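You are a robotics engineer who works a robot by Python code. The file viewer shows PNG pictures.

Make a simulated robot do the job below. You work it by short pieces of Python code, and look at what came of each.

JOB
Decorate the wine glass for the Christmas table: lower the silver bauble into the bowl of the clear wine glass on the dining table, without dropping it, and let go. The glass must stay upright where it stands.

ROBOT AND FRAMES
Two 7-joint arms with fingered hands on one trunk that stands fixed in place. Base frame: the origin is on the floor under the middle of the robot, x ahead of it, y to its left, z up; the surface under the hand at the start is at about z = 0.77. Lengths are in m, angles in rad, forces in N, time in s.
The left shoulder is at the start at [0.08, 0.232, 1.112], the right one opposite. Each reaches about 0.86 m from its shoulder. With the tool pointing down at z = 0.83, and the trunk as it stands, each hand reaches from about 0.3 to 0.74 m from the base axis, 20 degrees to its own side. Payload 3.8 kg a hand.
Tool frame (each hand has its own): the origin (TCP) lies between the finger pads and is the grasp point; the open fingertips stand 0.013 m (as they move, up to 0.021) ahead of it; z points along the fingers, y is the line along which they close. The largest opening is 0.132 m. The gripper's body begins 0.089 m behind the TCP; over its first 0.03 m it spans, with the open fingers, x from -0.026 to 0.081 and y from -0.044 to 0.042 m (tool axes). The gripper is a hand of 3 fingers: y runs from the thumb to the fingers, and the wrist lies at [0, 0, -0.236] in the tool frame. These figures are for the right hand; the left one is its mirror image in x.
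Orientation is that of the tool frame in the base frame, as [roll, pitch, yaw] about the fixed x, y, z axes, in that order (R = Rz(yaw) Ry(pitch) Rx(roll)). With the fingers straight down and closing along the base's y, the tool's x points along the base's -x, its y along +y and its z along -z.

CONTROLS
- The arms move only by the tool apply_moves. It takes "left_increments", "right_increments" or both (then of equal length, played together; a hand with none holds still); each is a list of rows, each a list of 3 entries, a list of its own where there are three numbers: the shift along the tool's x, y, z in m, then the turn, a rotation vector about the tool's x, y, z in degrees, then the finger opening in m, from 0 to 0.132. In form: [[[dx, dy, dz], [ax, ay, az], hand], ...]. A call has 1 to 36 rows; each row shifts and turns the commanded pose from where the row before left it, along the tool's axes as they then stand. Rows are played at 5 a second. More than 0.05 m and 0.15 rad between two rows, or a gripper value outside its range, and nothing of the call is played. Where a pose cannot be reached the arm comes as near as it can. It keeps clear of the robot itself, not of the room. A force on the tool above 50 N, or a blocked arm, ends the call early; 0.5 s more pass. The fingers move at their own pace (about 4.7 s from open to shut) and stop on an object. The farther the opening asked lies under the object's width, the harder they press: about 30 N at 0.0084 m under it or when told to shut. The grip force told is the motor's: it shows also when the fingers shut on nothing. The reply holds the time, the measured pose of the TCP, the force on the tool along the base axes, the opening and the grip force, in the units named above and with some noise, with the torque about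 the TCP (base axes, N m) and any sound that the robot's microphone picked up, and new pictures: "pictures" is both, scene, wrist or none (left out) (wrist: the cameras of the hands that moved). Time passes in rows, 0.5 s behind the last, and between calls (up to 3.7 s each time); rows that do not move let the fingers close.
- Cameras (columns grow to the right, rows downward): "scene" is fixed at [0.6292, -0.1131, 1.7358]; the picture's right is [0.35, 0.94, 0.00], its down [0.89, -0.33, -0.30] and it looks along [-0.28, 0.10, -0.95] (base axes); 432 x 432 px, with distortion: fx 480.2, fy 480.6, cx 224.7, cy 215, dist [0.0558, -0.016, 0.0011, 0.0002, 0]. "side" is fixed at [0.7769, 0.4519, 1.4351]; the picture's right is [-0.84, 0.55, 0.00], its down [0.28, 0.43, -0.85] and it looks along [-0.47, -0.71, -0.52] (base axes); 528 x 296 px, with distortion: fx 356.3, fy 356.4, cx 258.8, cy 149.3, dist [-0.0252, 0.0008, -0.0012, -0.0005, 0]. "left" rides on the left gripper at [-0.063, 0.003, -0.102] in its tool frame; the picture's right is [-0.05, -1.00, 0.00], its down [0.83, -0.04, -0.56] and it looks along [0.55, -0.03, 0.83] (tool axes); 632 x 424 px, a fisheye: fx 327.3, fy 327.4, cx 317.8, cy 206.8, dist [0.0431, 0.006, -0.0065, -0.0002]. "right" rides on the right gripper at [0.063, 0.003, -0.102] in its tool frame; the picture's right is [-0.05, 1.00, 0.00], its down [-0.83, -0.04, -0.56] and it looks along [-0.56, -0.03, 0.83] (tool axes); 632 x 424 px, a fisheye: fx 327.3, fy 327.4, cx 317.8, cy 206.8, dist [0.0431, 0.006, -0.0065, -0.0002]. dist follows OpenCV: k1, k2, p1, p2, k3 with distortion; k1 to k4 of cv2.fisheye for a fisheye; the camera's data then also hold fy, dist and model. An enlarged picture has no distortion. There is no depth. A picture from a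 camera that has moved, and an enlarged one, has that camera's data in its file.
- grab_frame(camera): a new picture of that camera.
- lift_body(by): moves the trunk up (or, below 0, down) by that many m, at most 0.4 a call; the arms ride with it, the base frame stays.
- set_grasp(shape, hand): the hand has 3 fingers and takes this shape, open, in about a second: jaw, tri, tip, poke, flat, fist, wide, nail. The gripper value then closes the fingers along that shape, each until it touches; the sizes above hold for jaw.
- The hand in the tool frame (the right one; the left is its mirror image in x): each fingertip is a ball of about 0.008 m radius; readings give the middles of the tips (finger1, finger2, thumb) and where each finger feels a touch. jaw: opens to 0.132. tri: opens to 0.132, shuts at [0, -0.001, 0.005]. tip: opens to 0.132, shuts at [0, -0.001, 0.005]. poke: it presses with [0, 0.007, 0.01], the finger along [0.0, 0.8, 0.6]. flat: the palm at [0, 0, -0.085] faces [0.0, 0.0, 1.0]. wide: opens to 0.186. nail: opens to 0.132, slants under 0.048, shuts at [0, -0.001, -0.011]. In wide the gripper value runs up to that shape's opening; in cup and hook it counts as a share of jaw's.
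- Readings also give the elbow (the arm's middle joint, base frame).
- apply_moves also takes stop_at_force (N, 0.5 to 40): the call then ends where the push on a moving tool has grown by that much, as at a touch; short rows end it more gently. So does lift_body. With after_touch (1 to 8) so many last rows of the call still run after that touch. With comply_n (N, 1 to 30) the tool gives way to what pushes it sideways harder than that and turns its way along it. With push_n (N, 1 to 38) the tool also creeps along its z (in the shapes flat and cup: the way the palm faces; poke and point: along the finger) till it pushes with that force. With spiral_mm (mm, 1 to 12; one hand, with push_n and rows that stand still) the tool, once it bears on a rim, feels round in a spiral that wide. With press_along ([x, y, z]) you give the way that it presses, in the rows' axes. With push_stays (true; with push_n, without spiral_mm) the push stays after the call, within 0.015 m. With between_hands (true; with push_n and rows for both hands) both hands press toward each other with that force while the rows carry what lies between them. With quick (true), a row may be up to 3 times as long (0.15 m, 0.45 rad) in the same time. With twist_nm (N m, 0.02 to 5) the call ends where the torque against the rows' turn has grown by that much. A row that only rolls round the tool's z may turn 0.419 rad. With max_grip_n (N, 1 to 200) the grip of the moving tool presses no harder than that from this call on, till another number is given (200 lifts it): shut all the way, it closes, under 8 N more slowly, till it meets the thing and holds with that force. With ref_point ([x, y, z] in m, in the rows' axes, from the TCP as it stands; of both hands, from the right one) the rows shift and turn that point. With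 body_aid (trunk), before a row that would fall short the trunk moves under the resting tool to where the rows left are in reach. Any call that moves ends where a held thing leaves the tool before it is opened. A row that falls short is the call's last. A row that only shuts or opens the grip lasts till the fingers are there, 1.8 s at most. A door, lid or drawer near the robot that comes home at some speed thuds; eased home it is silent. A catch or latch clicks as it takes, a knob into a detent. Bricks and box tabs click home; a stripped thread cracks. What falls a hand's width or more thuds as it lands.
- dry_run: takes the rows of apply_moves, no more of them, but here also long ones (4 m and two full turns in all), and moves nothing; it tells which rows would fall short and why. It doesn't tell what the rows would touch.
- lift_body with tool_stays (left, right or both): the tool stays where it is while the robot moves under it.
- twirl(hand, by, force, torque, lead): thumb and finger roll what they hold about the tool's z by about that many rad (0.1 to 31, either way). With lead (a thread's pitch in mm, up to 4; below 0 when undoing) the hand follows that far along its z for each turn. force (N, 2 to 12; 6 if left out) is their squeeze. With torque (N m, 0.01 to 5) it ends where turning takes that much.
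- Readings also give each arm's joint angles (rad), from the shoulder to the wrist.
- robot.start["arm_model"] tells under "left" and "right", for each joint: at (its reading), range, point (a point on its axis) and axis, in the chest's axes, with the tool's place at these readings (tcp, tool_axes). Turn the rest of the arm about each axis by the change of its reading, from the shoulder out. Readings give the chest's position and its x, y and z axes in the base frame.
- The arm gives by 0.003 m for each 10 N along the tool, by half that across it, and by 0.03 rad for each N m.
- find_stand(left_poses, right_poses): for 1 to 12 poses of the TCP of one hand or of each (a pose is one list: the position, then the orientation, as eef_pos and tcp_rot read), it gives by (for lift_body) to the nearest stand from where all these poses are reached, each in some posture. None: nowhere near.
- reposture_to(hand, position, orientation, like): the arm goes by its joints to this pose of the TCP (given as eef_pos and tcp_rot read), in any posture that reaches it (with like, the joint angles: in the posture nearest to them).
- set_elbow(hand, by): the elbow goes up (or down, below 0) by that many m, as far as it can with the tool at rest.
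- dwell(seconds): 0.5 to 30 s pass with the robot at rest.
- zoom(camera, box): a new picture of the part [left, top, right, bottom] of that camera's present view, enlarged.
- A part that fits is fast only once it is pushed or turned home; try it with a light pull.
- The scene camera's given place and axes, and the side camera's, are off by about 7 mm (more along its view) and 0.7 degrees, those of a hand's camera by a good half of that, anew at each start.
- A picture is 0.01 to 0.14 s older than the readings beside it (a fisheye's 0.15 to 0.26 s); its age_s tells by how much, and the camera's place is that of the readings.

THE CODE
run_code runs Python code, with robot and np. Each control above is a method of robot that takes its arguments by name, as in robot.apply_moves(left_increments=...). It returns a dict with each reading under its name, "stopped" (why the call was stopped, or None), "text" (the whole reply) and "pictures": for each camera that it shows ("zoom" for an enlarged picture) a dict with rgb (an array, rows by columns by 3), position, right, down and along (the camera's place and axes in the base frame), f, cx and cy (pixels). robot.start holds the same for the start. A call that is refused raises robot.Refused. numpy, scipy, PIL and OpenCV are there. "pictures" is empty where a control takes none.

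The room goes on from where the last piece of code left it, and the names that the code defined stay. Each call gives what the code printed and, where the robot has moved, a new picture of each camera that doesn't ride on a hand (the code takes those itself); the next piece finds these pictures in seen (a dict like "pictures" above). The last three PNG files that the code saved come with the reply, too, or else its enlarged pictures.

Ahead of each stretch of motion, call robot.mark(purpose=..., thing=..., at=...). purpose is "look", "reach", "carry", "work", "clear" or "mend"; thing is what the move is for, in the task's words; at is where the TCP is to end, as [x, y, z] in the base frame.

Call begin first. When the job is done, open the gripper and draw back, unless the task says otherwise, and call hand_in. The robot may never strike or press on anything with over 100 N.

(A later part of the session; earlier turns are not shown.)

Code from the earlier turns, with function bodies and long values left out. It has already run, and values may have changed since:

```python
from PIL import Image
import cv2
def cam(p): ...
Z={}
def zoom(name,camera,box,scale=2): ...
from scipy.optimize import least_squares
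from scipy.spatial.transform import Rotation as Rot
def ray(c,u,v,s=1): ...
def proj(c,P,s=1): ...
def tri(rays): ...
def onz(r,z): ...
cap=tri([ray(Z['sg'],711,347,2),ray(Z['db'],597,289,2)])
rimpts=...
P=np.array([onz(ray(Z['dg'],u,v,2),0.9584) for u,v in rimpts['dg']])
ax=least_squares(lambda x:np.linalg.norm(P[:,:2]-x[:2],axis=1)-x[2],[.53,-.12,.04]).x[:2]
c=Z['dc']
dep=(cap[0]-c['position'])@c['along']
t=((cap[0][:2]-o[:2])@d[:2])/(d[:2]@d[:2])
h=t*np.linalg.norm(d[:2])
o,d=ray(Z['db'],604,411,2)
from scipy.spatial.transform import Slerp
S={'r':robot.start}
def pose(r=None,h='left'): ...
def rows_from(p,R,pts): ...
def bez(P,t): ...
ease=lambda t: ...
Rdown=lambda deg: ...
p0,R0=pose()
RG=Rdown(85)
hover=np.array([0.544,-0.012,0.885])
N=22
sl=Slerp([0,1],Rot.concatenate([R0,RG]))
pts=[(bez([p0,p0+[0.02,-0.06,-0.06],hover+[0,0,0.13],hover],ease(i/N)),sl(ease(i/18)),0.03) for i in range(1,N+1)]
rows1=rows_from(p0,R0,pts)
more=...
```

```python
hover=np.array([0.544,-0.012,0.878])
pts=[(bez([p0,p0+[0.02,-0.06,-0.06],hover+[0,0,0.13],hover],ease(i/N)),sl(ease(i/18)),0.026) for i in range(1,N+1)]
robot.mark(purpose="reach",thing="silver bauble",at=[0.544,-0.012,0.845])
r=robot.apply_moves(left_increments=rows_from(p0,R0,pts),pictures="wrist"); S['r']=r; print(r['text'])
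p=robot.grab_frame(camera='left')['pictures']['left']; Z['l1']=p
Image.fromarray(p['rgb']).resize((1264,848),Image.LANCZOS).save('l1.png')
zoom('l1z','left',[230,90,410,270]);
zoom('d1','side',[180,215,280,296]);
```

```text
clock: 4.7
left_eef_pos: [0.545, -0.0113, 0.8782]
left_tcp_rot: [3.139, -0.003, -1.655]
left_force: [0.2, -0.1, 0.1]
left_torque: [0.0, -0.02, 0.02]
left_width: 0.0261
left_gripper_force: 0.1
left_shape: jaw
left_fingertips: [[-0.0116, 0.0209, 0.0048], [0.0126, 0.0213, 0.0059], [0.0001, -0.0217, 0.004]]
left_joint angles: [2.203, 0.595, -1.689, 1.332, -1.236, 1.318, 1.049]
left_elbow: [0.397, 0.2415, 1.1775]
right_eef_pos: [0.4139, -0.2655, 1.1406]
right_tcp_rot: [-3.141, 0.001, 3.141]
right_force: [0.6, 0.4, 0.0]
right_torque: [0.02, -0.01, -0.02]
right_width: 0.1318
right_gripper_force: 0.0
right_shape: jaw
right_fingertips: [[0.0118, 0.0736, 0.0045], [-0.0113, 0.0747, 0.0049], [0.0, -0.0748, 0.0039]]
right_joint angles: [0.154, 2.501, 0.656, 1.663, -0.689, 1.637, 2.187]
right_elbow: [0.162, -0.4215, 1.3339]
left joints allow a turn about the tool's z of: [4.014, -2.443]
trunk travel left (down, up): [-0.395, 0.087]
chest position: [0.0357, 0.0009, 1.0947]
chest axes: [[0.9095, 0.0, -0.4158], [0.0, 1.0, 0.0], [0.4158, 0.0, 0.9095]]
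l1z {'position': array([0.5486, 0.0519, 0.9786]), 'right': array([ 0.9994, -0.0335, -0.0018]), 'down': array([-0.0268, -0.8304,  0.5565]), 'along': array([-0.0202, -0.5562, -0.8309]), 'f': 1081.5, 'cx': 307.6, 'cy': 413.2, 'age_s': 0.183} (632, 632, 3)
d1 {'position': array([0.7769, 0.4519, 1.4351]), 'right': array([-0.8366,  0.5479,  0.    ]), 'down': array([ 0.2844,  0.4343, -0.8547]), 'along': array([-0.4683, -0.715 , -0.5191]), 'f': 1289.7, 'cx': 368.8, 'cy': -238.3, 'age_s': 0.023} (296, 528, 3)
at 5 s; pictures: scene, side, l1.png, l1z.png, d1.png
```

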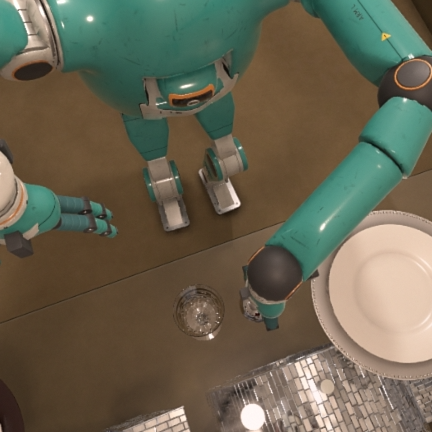

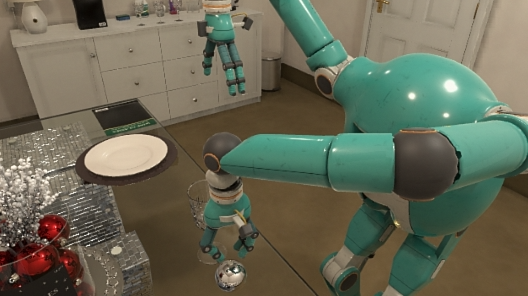

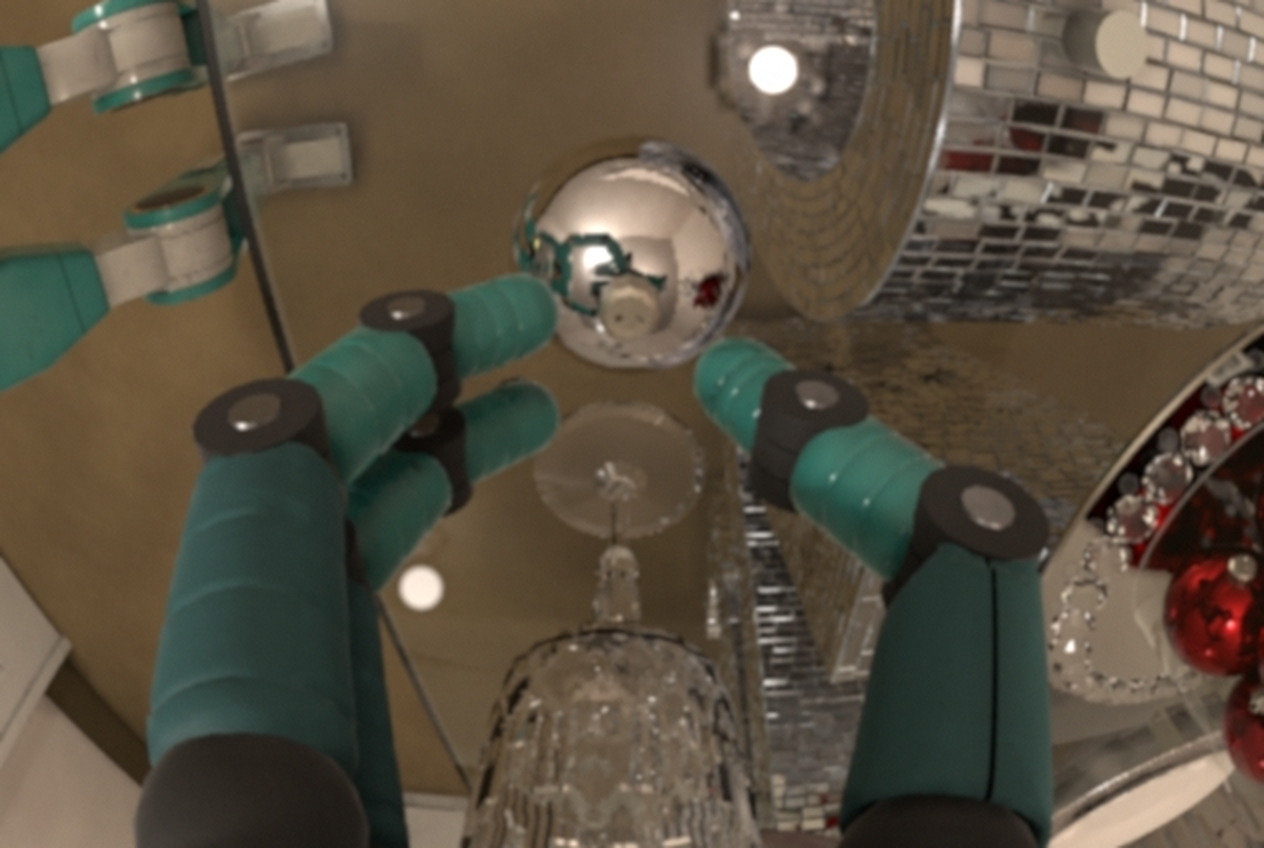

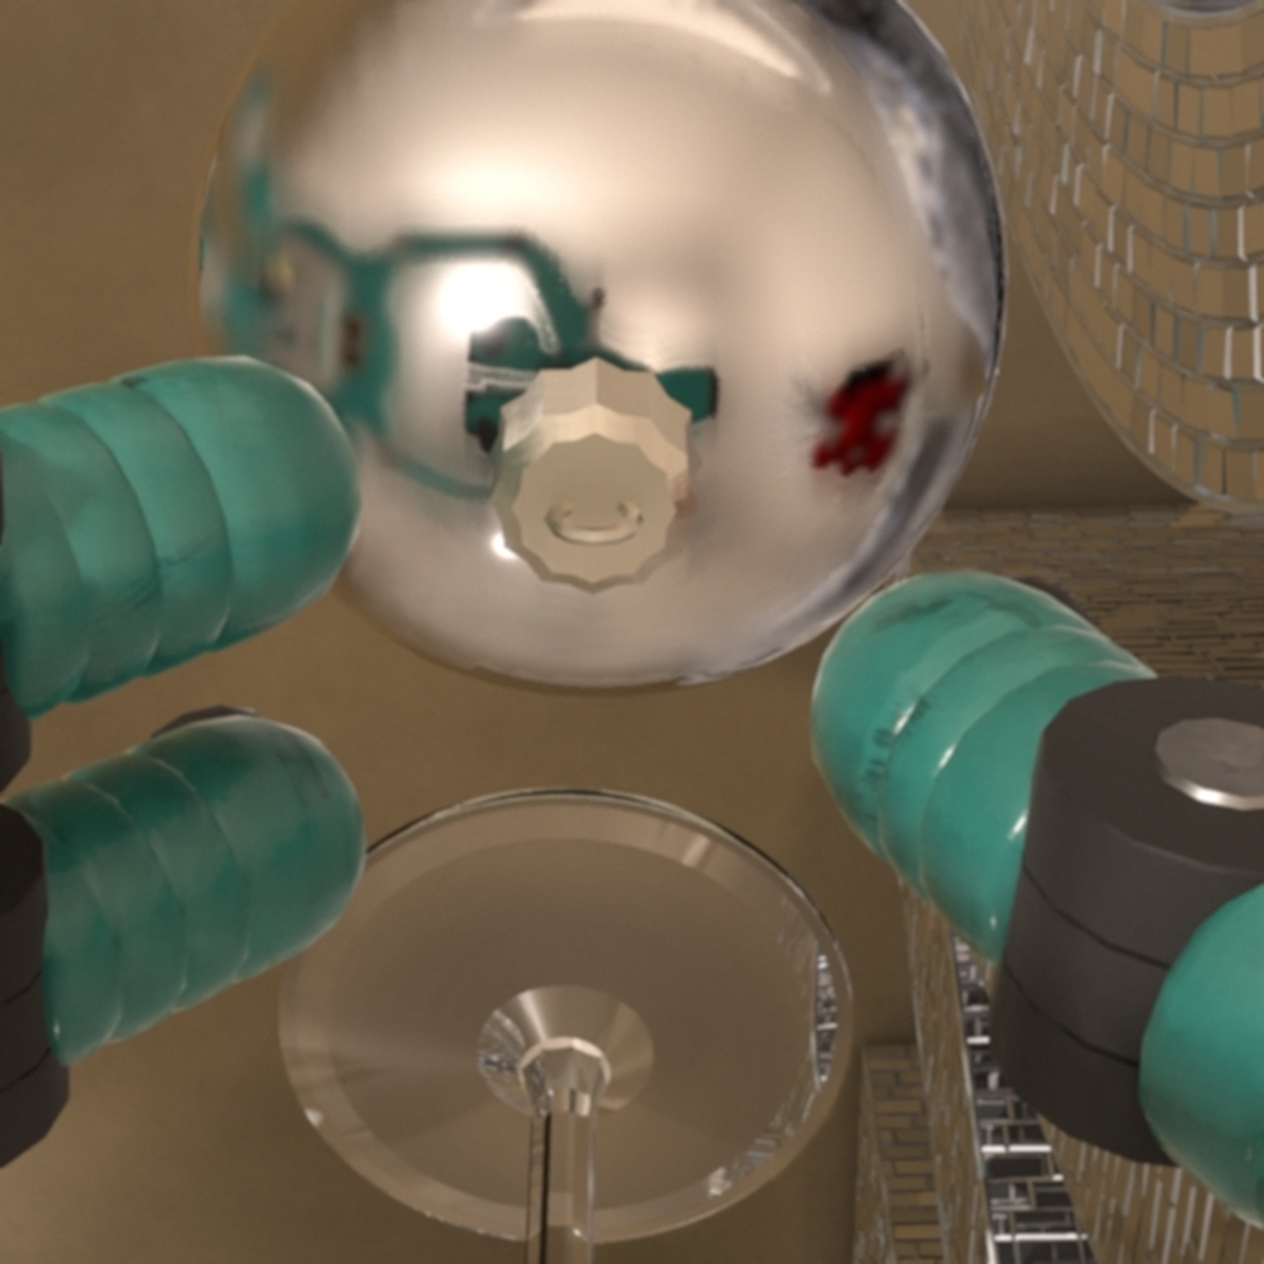

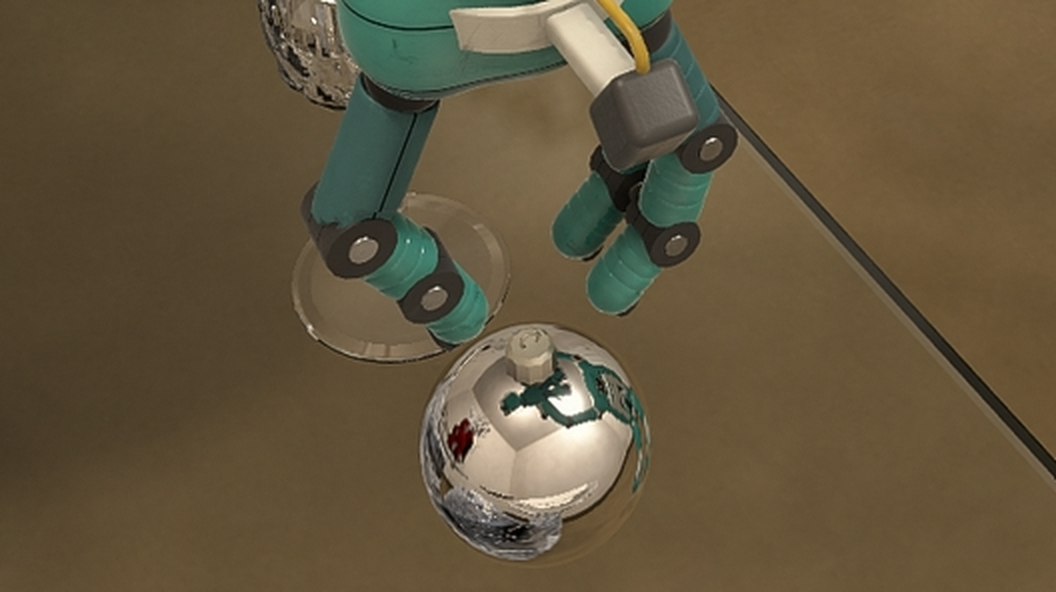

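```python
r1=r
p1,R1=pose(r1)
tips=np.array([[-0.012,0.021,0.005],[0.012,0.021,0.005],[0,-0.022,0.004]])
TW=p1+R1.apply(tips)
print(proj(Z['l1z'],TW,2)); print(proj(Z['d1'],TW,2))
def fray(c,u,v,s=1):
    u=(u+0.5)/s-0.5; v=(v+0.5)/s-0.5
    K=np.array([[c['f'],0,c['cx']],[0,c['fy'],c['cy']],[0,0,1]])
    x,y=cv2.fisheye.undistortPoints(np.array([[[u,v]]],float),K,np.array(c['dist']))[0,0]
    d=c['along']+x*c['right']+y*c['down']; return c['position'],d/np.linalg.norm(d)
for nm,a,b in [('f tip',(520,312),(613,286)),('f dip',(404,307),(677,245)),('f pip',(255,411),(711,148)),('t tip',(731,373),(462,317)),('t dip',(817,394),(434,298)),('t pip',(987,508),(363,250))]:
    P,e=tri([fray(Z['l1'],*a,2),ray(Z['d1'],*b,2)]); print(nm,R1.inv().apply(P-p1),np.round(e,4))
P,e=tri([ray(Z['l1z'],594,511,2),ray(Z['d1'],530,343,2)]);print('cap',P,R1.inv().apply(P-p1),e)
zoom('l1b','left',[240,55,395,210]);
zoom('d1c','side',[200,235,260,275]);
zoom('r1','right',[400,130,500,235]);
```

```text
[[210.1258 510.2521]
 [231.5175 877.8574]
 [980.2946 745.8573]]
[[612.5007 276.9325]
 [576.2118 220.8715]
 [455.4212 301.7846]]
f tip [-0.012   0.0209  0.0086] [0.0002 0.0002]
f dip [-0.0189  0.038  -0.0055] [0.0002 0.0002]
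f pip [-0.0178  0.0498 -0.0362] [0.0003 0.0003]
t tip [ 0.0008 -0.0202  0.0117] [0.0001 0.0001]
t dip [-0.0085 -0.0309 -0.0105] [0.0001 0.0001]
t pip [-0.0089 -0.0495 -0.0392] [0. 0.]
cap [ 0.5448 -0.0122  0.8444] [0.0008 0.     0.0338] [np.float64(0.00016122583508632987), np.float64(0.00016122583508650372)]
l1b {'position': array([0.5486, 0.0519, 0.9786]), 'right': array([ 0.9994, -0.0335, -0.0018]), 'down': array([-0.0268, -0.8304,  0.5565]), 'along': array([-0.0202, -0.5562, -0.8309]), 'f': 1229.0, 'cx': 317.2, 'cy': 619.2, 'age_s': 0.183} (632, 632, 3)
d1c {'position': array([0.7769, 0.4519, 1.4351]), 'right': array([-0.8366,  0.5479,  0.    ]), 'down': array([ 0.2844,  0.4343, -0.8547]), 'along': array([-0.4683, -0.715 , -0.5191]), 'f': 2611.7, 'cx': 476.0, 'cy': -629.8, 'age_s': 0.023} (296, 528, 3)
r1 {'position': array([ 0.353 , -0.2619,  1.2435]), 'right': array([0.0517, 0.9986, 0.0004]), 'down': array([ 0.8297, -0.0432,  0.5565]), 'along': array([ 0.5557, -0.0285, -0.8308]), 'f': 1720.9, 'cx': -440.7, 'cy': 460.0, 'age_s': 0.221} (632, 632, 3)
at 5 s; pictures: l1b.png, d1c.png, r1.png
```

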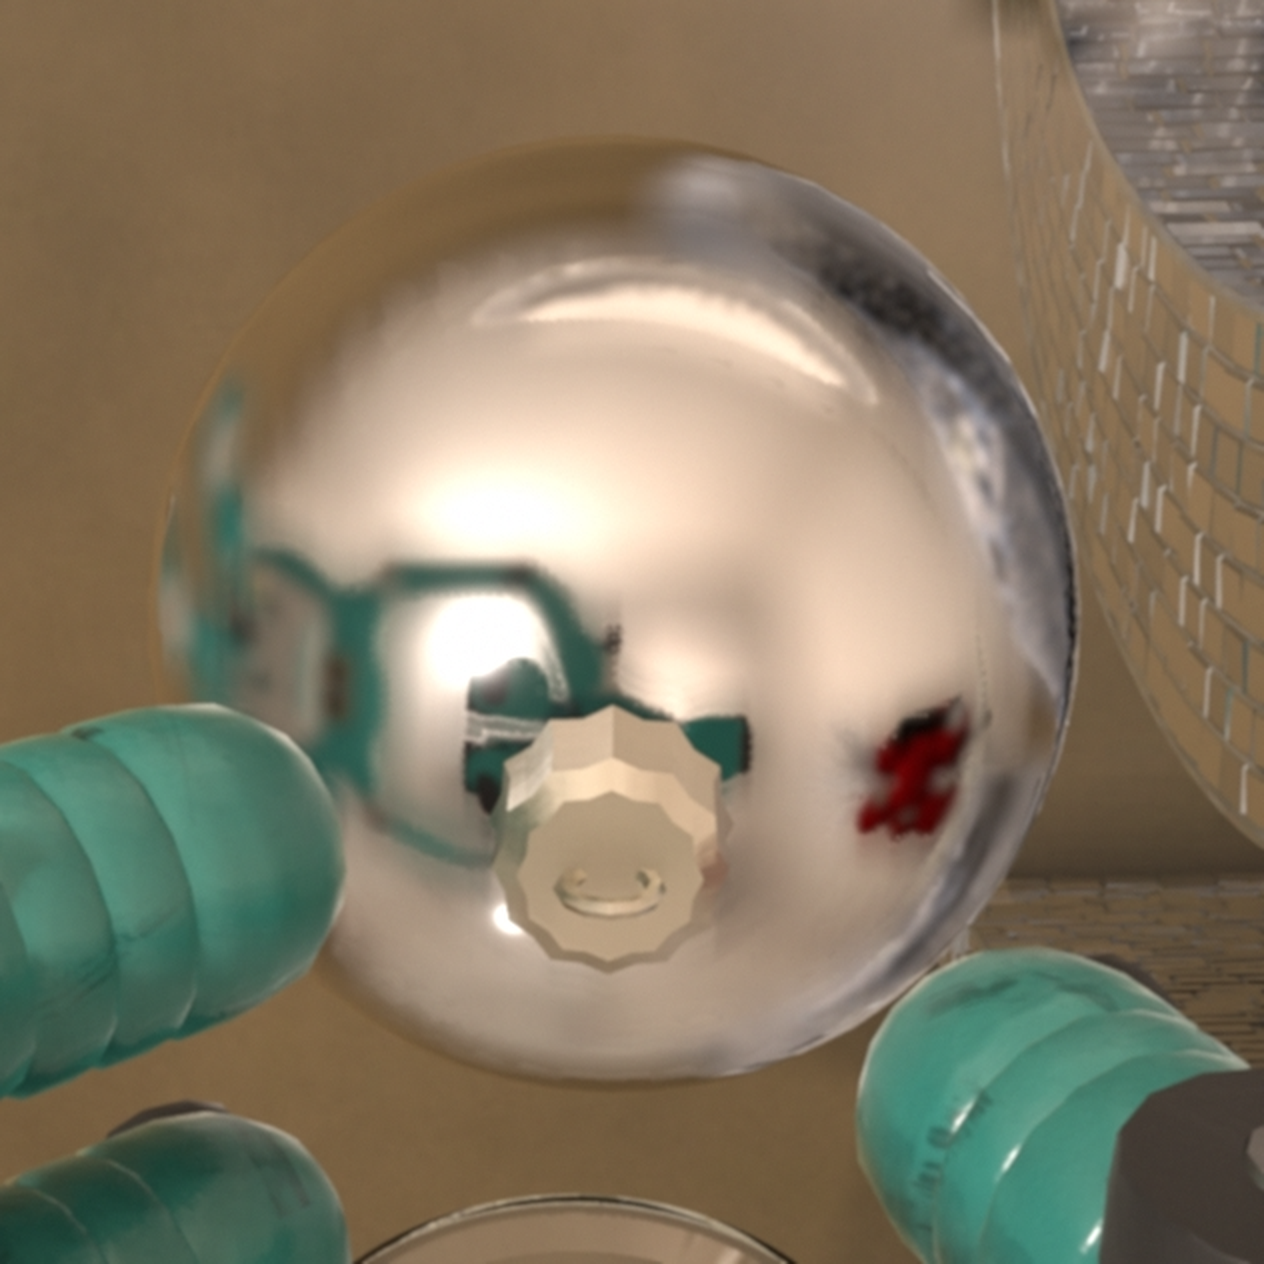

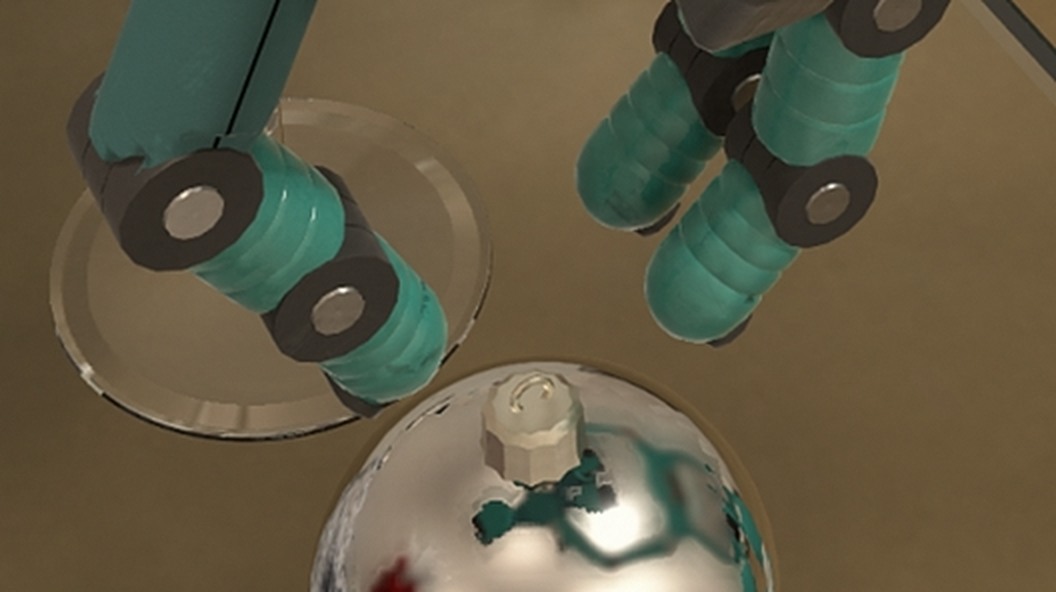

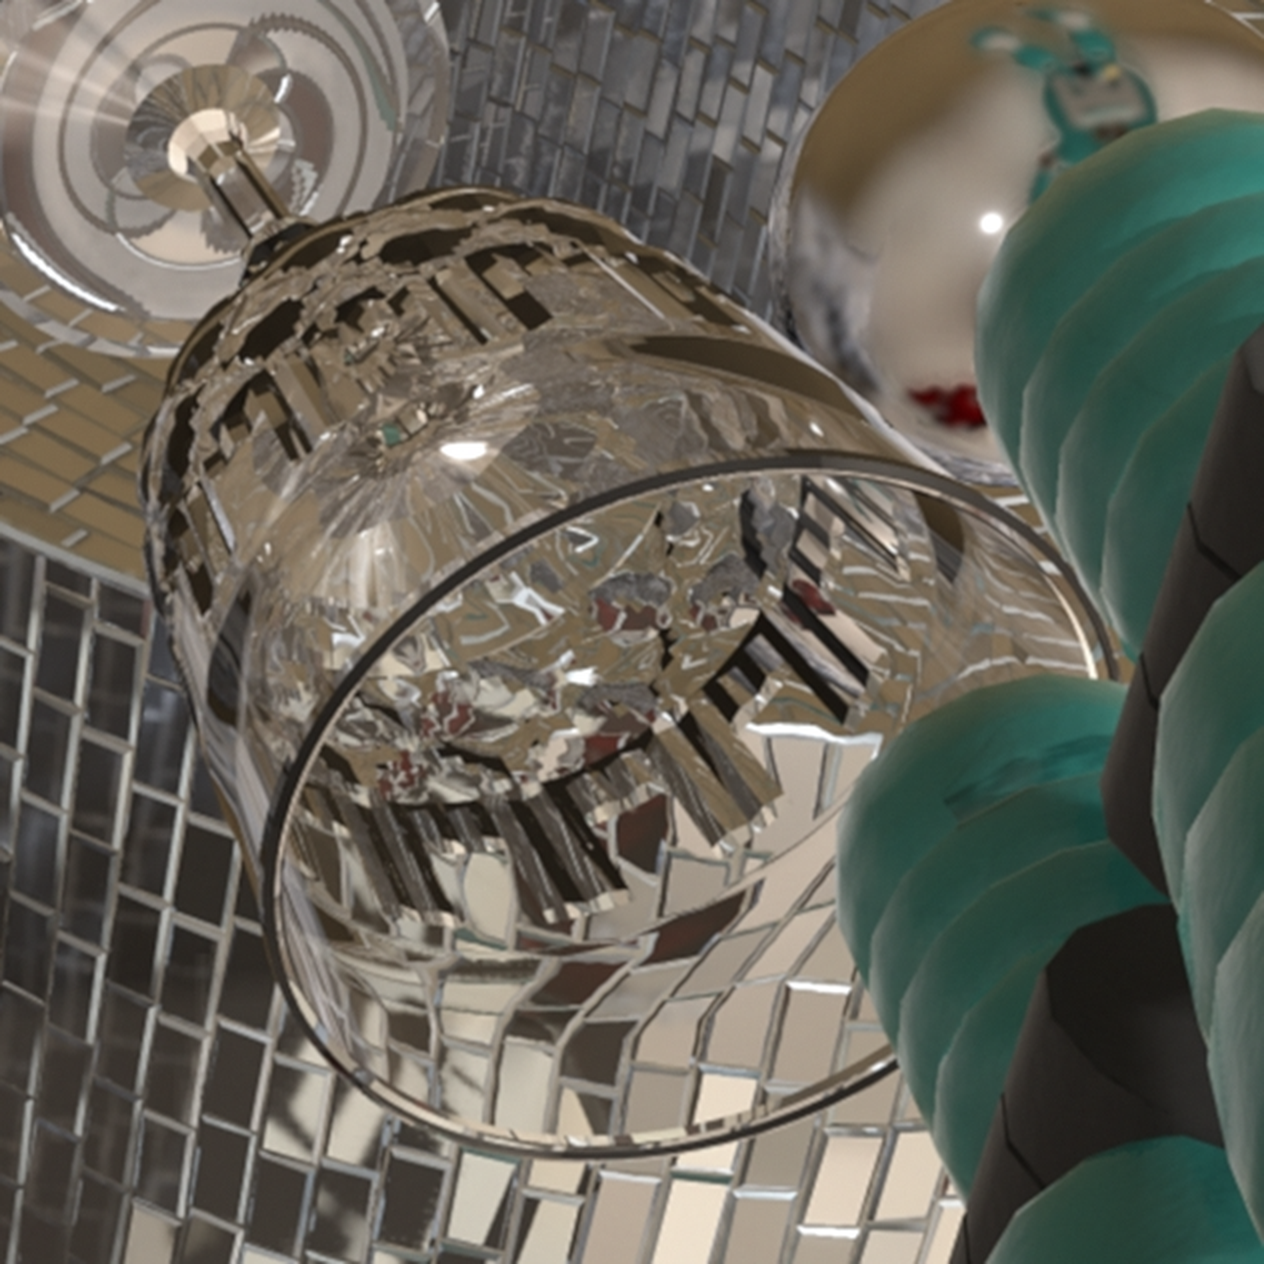

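```python
camof={'sg':'S','dg':'D','db':'D','dc':'D','dg2':'D','d1':'D','d1c':'D','lb':'L','l1z':'L','l1b':'L','rb':'R','r1':'R'}
CI={'S':0,'D':1,'L':2,'R':3}
def corr(k,x):
    c=dict(Z[k]); e=x[6*CI[camof[k]]:6*CI[camof[k]]+6]
    M=np.stack([c['right'],c['down'],c['along']],1)
    c['position']=c['position']+M@e[:3]; M=M@Rot.from_rotvec(e[3:]).as_matrix()
    c['right'],c['down'],c['along']=M.T; return c
rimpts['r1']=[(262,860),(800,450),(590,1159),(430,590),(1040,537),(1117,660),(340,1075),(880,1065),(310,735),(620,482)]
ballpts={'sg':[(560,371),(842,371),(701,227),(701,514)],'db':[(461,415),(747,405),(606,262),(604,561)],
 'l1b':[(612,133),(1081,610),(610,1090),(151,620),(945,280),(285,278),(935,962),(350,1003)],'d1':[(419,445),(653,440),(537,321),(535,568)]}
footpts={'db':[(305,222),(575,192),(460,103),(420,311)],'lb':[(291,722),(488,650),(420,578),(358,794)],'l1z':[(277,1020),(854,1005),(565,788),(600,1243),(370,852),(350,1170),(780,1160)],'rb':[(94,455),(262,294),(398,420),(215,577)]}
cappts={'sg':(711,347),'dc':(535,258),'lb':(208,650),'l1z':(594,509),'l1b':(610,877),'d1c':(531,401)}
tipobs=[('l1z',0,[(361,490),(320,392),(235,356),(322,592)]),('l1z',1,[(367,845),(330,748),(255,715),(320,940)]),('l1z',2,[(811,710),(855,612),(960,571),(835,800)]),
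 ('d1c',0,[(644,290),(660,327),(700,344),(650,262)]),('d1c',1,[(575,178),(590,214),(628,230)]),('d1c',2,[(447,340),(430,382),(385,403)])]
def dist(r,P): return np.linalg.norm(np.cross(P-r[0],r[1]))
def res(x):
    gx,gy,gz,gr,bx,by,tz,br,ch,fr,tr=x[24:35]; out=[]
    C={k:corr(k,x) for k in camof}
    for i,s in enumerate([1,1,.55,.55]):
        out+=list(x[6*i:6*i+6]/(s*np.array([.004,.004,.006,.007,.007,.007])))
    for k,ps in rimpts.items():
        out+=[(np.linalg.norm(onz(ray(C[k],*p,2),gz)[:2]-[gx,gy])-gr)/.0006 for p in ps]
    for k,ps in footpts.items():
        out+=[(np.linalg.norm(onz(ray(C[k],*p,2),tz+.001)[:2]-[gx,gy])-fr)/.0006 for p in ps]
    for k,ps in ballpts.items():
        out+=[(dist(ray(C[k],*p,2),np.array([bx,by,tz+br]))-br)/(.0002 if k=='l1b' else .0004) for p in ps]
    for k,p in cappts.items():
        o,d=ray(C[k],*p,2); out+=list(np.cross(np.array([bx,by,tz+br+ch])-o,d)/.0005)
    for k,i,ps in tipobs:
        out+=[(dist(ray(C[k],*p,2),TW[i])-tr)/.0005 for p in ps]
    out.append((tr-.008)/.0004)
    return np.array(out)
sol=least_squares(res,np.r_[np.zeros(24),.536,-.12,.96,.041,.544,-.012,.766,.035,.0436,.036,.008],x_scale=.001)
X=sol.x; print(X[:24].reshape(4,6)); print(dict(zip('gx gy gz gr bx by tz br ch fr tr'.split(),X[24:].round(4)))); print(np.sqrt(np.mean(sol.fun**2)),np.abs(sol.fun).max())
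print(np.sqrt(np.diag(np.linalg.inv(sol.jac.T@sol.jac)))[24:])
print(sol.fun[-24:].round(1))
capW=np.array([X[28],X[29],X[30]+X[31]+X[32]]);print(capW,R1.inv().apply(capW-p1))
```

```text
[[ 0.0001  0.0019  0.0002 -0.002   0.0042 -0.002 ]
 [-0.0037 -0.002   0.0057 -0.0017  0.0037  0.0015]
 [ 0.0011  0.0016 -0.0052 -0.0034 -0.0007  0.0051]
 [-0.0014  0.0009 -0.0103  0.     -0.0049 -0.0034]]
{'gx': np.float64(0.5371), 'gy': np.float64(-0.1196), 'gz': np.float64(0.9642), 'gr': np.float64(0.041), 'bx': np.float64(0.5459), 'by': np.float64(-0.0118), 'tz': np.float64(0.7722), 'br': np.float64(0.0341), 'ch': np.float64(0.0419), 'fr': np.float64(0.0364), 'tr': np.float64(0.0083)}
0.702252507008795 3.11821264734291
[0.0004 0.0007 0.0007 0.0002 0.0002 0.0004 0.0009 0.0001 0.0005 0.0002
 0.0001]
[ 0.1  0.3 -0.1 -1.7  0.3  0.2  0.5 -0.4 -0.4 -0.5 -0.4 -0.   0.2  0.6
  0.5 -0.4 -0.1 -0.6  0.3  0.3  0.2  0.9  1.2  0.8]
[ 0.5459 -0.0118  0.8482] [ 0.0003 -0.001   0.03  ]
at 5 s; pictures: none, as the robot has not moved
```

```python
def line(q,Q,w0,w1,n,**kw):
    p,R=pose(); sl=Slerp([0,1],Rot.concatenate([R,Q if Q is not None else R])); q=np.array(q)
    pts=[(p+(q-p)*ease(i/n),sl(ease(i/n)),w0+(w1-w0)*i/n) for i in range(1,n+1)]
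    r=robot.apply_moves(left_increments=rows_from(p,R,pts),**kw); S['r']=r
    print('\n'.join(l for l in r['text'].split('\n') if not l.startswith(('right','chest','trunk')))); return r
robot.mark(purpose="reach",thing="silver bauble",at=[0.548,-0.012,0.850])
r2=line([0.5482,-0.012,0.8502],None,0.017,0.017,7,stop_at_force=2.5)
zoom('l2','left',[235,90,395,250]);
zoom('d2','side',[205,245,255,275]);
```

```text
clock: 7.0
left_eef_pos: [0.5473, -0.0126, 0.8501]
left_tcp_rot: [3.138, -0.003, -1.655]
left_force: [-0.8, -0.5, 1.5]
left_torque: [-0.02, 0.02, 0.02]
left_width: 0.0173
left_gripper_force: 0.1
left_shape: jaw
left_fingertips: [[-0.0117, 0.0155, 0.0052], [0.0119, 0.0172, 0.006], [0.0, -0.0169, 0.0032]]
left_touch: [-, [0.0073, 0.0159, 0.0156], -]
left_joint angles: [2.161, 0.569, -1.705, 1.312, -1.264, 1.283, 1.047]
left_elbow: [0.4017, 0.2375, 1.1628]
left joints allow a turn about the tool's z of: [4.014, -2.443]
stopped in row 7 (left hand): the force on the tool changed by as much as was asked; the commanded pose now lies on the row's line, as far along as the tool got
l2 {'position': array([0.551 , 0.0518, 0.9529]), 'right': array([ 0.9995, -0.033 , -0.0023]), 'down': array([-0.0261, -0.8299,  0.5573]), 'along': array([-0.0203, -0.5569, -0.8303]), 'f': 1221.6, 'cx': 327.3, 'cy': 464.3, 'age_s': 0.21} (632, 632, 3)
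d2 {'position': array([0.7769, 0.4519, 1.4351]), 'right': array([-0.8366,  0.5479,  0.    ]), 'down': array([ 0.2844,  0.4343, -0.8547]), 'along': array([-0.4683, -0.715 , -0.5191]), 'f': 3479.8, 'cx': 546.4, 'cy': -937.5, 'age_s': 0.051} (296, 528, 3)
at 7 s; pictures: scene, side, l2.png, d2.png
```

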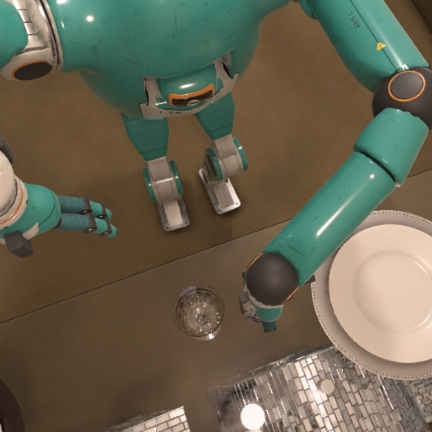

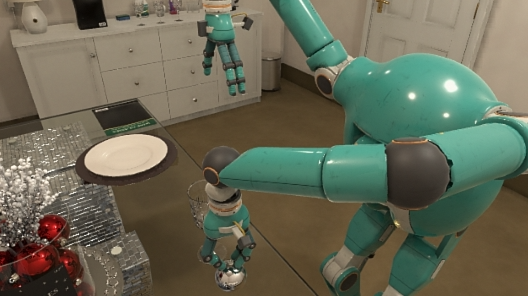

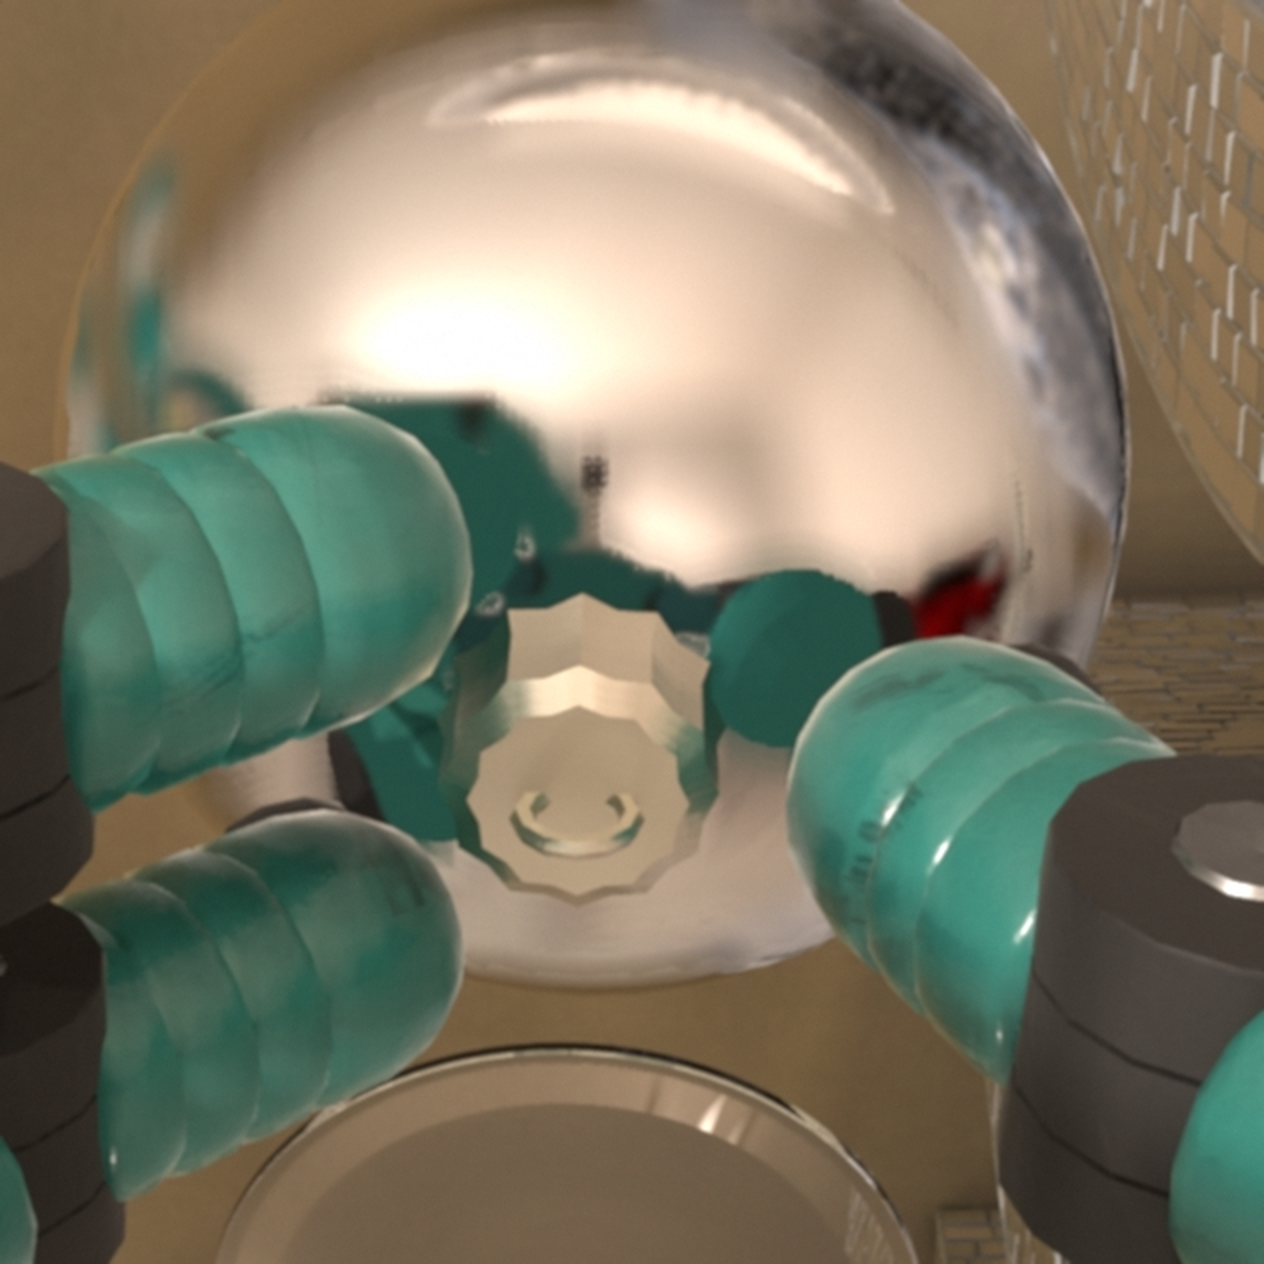

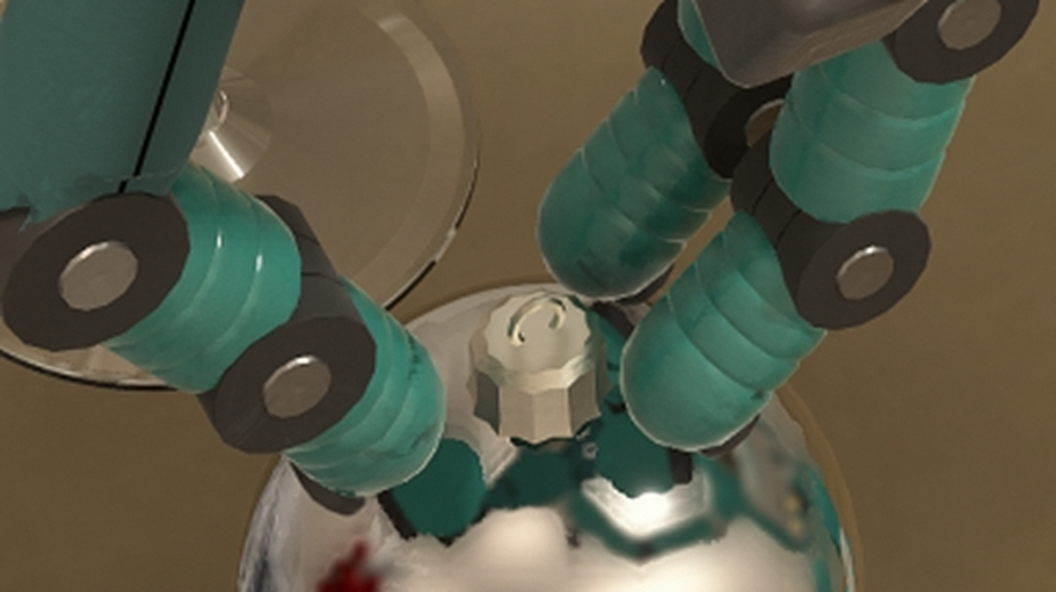

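```python
camof.update(l2='L',d2='D')
p2,R2=pose(r2)
P,e=tri([ray(corr('l2',X),579,800,2),ray(corr('d2',X),536,330,2)]);print('cap',P,R2.inv().apply(P-p2),e)
def fit_sphere(obs,P0,rad):
    s=least_squares(lambda P:[(dist(ray(corr(k,X),*p,2),P)-rad)*1000 for k,ps in obs for p in ps],P0,x_scale=.001); return s.x,np.abs(s.fun).max()
T0=p2+R2.apply(r2['left_fingertips'])
for i,obs in enumerate([[('l2',[(472,565),(420,442),(330,404),(425,680)]),('d2',[(620,380),(640,428),(690,451),(628,345)])],
  [('l2',[(464,960),(415,848),(335,810),(410,1060)]),('d2',[(538,228),(557,276),(605,300)])],
  [('l2',[(786,805),(840,680),(955,635),(815,900)]),('d2',[(445,405),(425,462),(365,494)])]]):
    T,e=fit_sphere(obs,T0[i],X[34]); print(i,R2.inv().apply(T-p2),e)
B,e=fit_sphere([('l2',[(54,450),(1131,450),(590,993),(275,0),(905,0),(830,940),(1060,170),(118,190)])],[.546,-.012,.806],X[31]);print('ball',B,R2.inv().apply(B-p2),e)
for nm,a,b in [('t dip',(1250,850),(296,386))]:
    P,e=tri([ray(corr('l2',X),*a,2),ray(corr('d2',X),*b,2)]); print(nm,R2.inv().apply(P-p2),np.round(e,4))
def on_toolx(k,uv,x,p,R):
    o,d=ray(corr(k,X),*uv,2); o=R.inv().apply(o-p); d=R.inv().apply(d); return o+d*(x-o[0])/d[0]
print(on_toolx('d2',(864,273),-.0195,p2,R2),on_toolx('d2',(969,22),-.0205,p2,R2),on_toolx('d2',(98,274),-.010,p2,R2))
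print('nails',on_toolx('d2',(718,456),-.015,p2,R2),on_toolx('d2',(352,514),-.003,p2,R2))
```

```text
cap [ 0.5458 -0.0111  0.8507] [-0.0013  0.0016 -0.0006] [np.float64(2.1995981345693803e-05), np.float64(2.1995981345592145e-05)]
0 [-0.0121  0.0156  0.0026] 0.2691210451682257
1 [0.0111 0.0163 0.0026] 0.3159111348616326
2 [-0.0005 -0.0176  0.002 ] 0.4052219543401979
ball [ 0.5459 -0.0105  0.8101] [-0.0021  0.0014  0.04  ] 0.11705986268786134
t dip [-0.0097 -0.0282 -0.017 ] [0.0002 0.0002]
[-0.0195  0.0316 -0.0111] [-0.0205  0.0439 -0.0429] [-0.01   -0.0478 -0.0449]
nails [-0.015  0.016  0.013] [-0.003  -0.0211  0.0134]
at 7 s; pictures: none, as the robot has not moved
```

```python
g=robot.grab_frame(camera='left'); print(g.keys(), g['text'])
c1=Z['l1z']; Mc=lambda c:np.stack([c['right'],c['down'],c['along']],1)
camoff=R1.inv().apply(c1['position']-p1); camrot=R1.inv()*Rot.from_matrix(Mc(c1)); print(camoff, R0.inv().apply(Z['left']['position']-p0))
def tcp_from(c):
    R=Rot.from_matrix(Mc(c))*camrot.inv(); return c['position']-R.apply(camoff),R
zoom('l3','left',[235,90,395,250]);
zoom('d3','side',[205,245,255,275]);
for k in('l2','l3'): q,Q=tcp_from(Z[k]); print(q,Q.as_euler('xyz'))
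```

```text
dict_keys(['stopped', 'text', 'taken', 'pictures']) taken
[-0.063   0.002  -0.1006] [-0.0652  0.0041 -0.1013]
l3 {'position': array([0.551 , 0.0518, 0.9529]), 'right': array([ 0.9995, -0.033 , -0.0023]), 'down': array([-0.0261, -0.8299,  0.5573]), 'along': array([-0.0203, -0.5569, -0.8303]), 'f': 1221.6, 'cx': 327.3, 'cy': 464.3, 'age_s': 0.21} (632, 632, 3)
d3 {'position': array([0.7769, 0.4519, 1.4351]), 'right': array([-0.8366,  0.5479,  0.    ]), 'down': array([ 0.2844,  0.4343, -0.8547]), 'along': array([-0.4683, -0.715 , -0.5191]), 'f': 3479.8, 'cx': 546.4, 'cy': -937.5, 'age_s': 0.051} (296, 528, 3)
[ 0.5474 -0.0115  0.8526] [ 3.1386 -0.004  -1.6545]
[ 0.5474 -0.0115  0.8526] [ 3.1386 -0.004  -1.6545]
at 7 s; pictures: l3.png, d3.png
```

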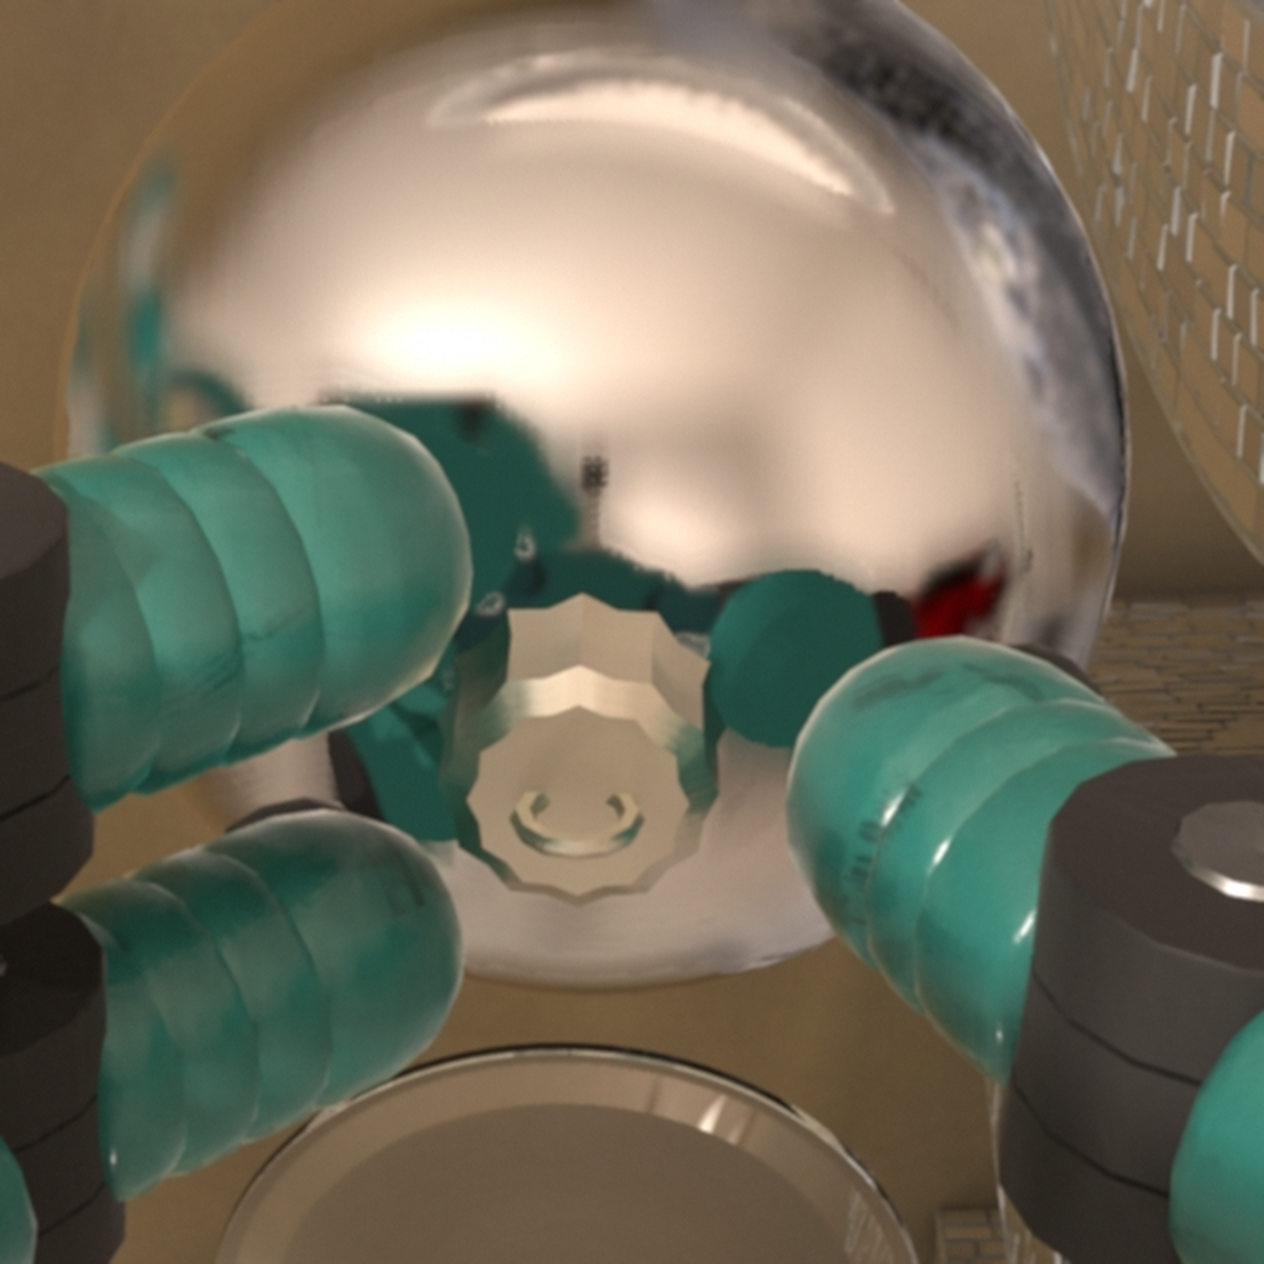

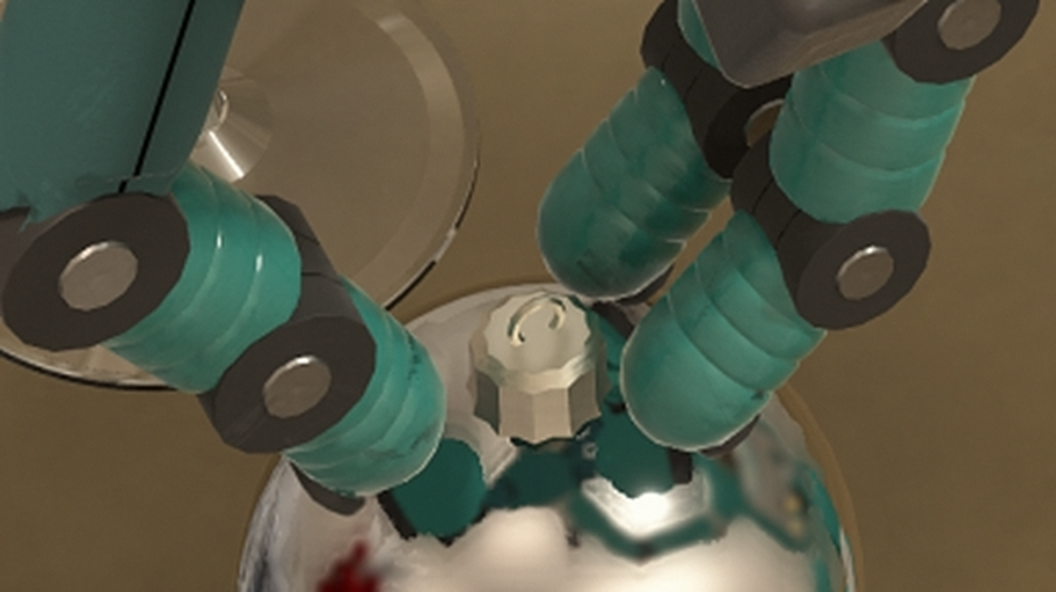

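```python
def show(r):
    S['r']=r; print('\n'.join(l for l in r['text'].split('\n') if not l.startswith(('right','chest','trunk')))); return r
robot.mark(purpose="reach",thing="silver bauble",at=[0.5475,-0.012,0.8503])
rows=[[[-0.0002,-0.0001,-0.0001],[-1.3,0,0],0.0]]*3+[[[0,0,0],[0,0,0],0.0]]*2
r3=show(robot.apply_moves(left_increments=rows,max_grip_n=8))
zoom('l3','left',[235,90,395,250]);
zoom('d3','side',[205,245,255,275]);
```

```text
clock: 8.5
left_eef_pos: [0.5479, -0.0116, 0.8514]
left_tcp_rot: [3.076, 0.0, -1.655]
left_force: [-0.3, -0.5, 2.0]
left_mean force: [0.01, -0.13, 2.81]
left_torque: [0.0, 0.01, -0.02]
left_width: 0.0064
left_gripper_force: 8.8
left_shape: jaw
left_fingertips: [[-0.0124, 0.0064, 0.0044], [0.012, 0.0062, 0.0043], [-0.0006, -0.013, 0.0033]]
left_touch: [[-0.0059, 0.0033, 0.0069], [0.0061, 0.0039, 0.0088], [0.0001, -0.0074, 0.0046]]
left_joint angles: [2.145, 0.541, -1.688, 1.225, -1.211, 1.344, 0.981]
left_elbow: [0.4032, 0.2294, 1.1553]
left joints allow a turn about the tool's z of: [4.014, -2.094]
l3 {'position': array([0.5573, 0.0508, 0.9536]), 'right': array([ 0.9974, -0.0337, -0.0633]), 'down': array([ 0.0069, -0.8334,  0.5526]), 'along': array([-0.0714, -0.5516, -0.8311]), 'f': 1221.6, 'cx': 327.3, 'cy': 464.3, 'age_s': 0.205} (632, 632, 3)
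d3 {'position': array([0.7769, 0.4519, 1.4351]), 'right': array([-0.8366,  0.5479,  0.    ]), 'down': array([ 0.2844,  0.4343, -0.8547]), 'along': array([-0.4683, -0.715 , -0.5191]), 'f': 3479.8, 'cx': 546.4, 'cy': -937.5, 'age_s': 0.046} (296, 528, 3)
at 8 s; pictures: scene, side, l3.png, d3.png
```

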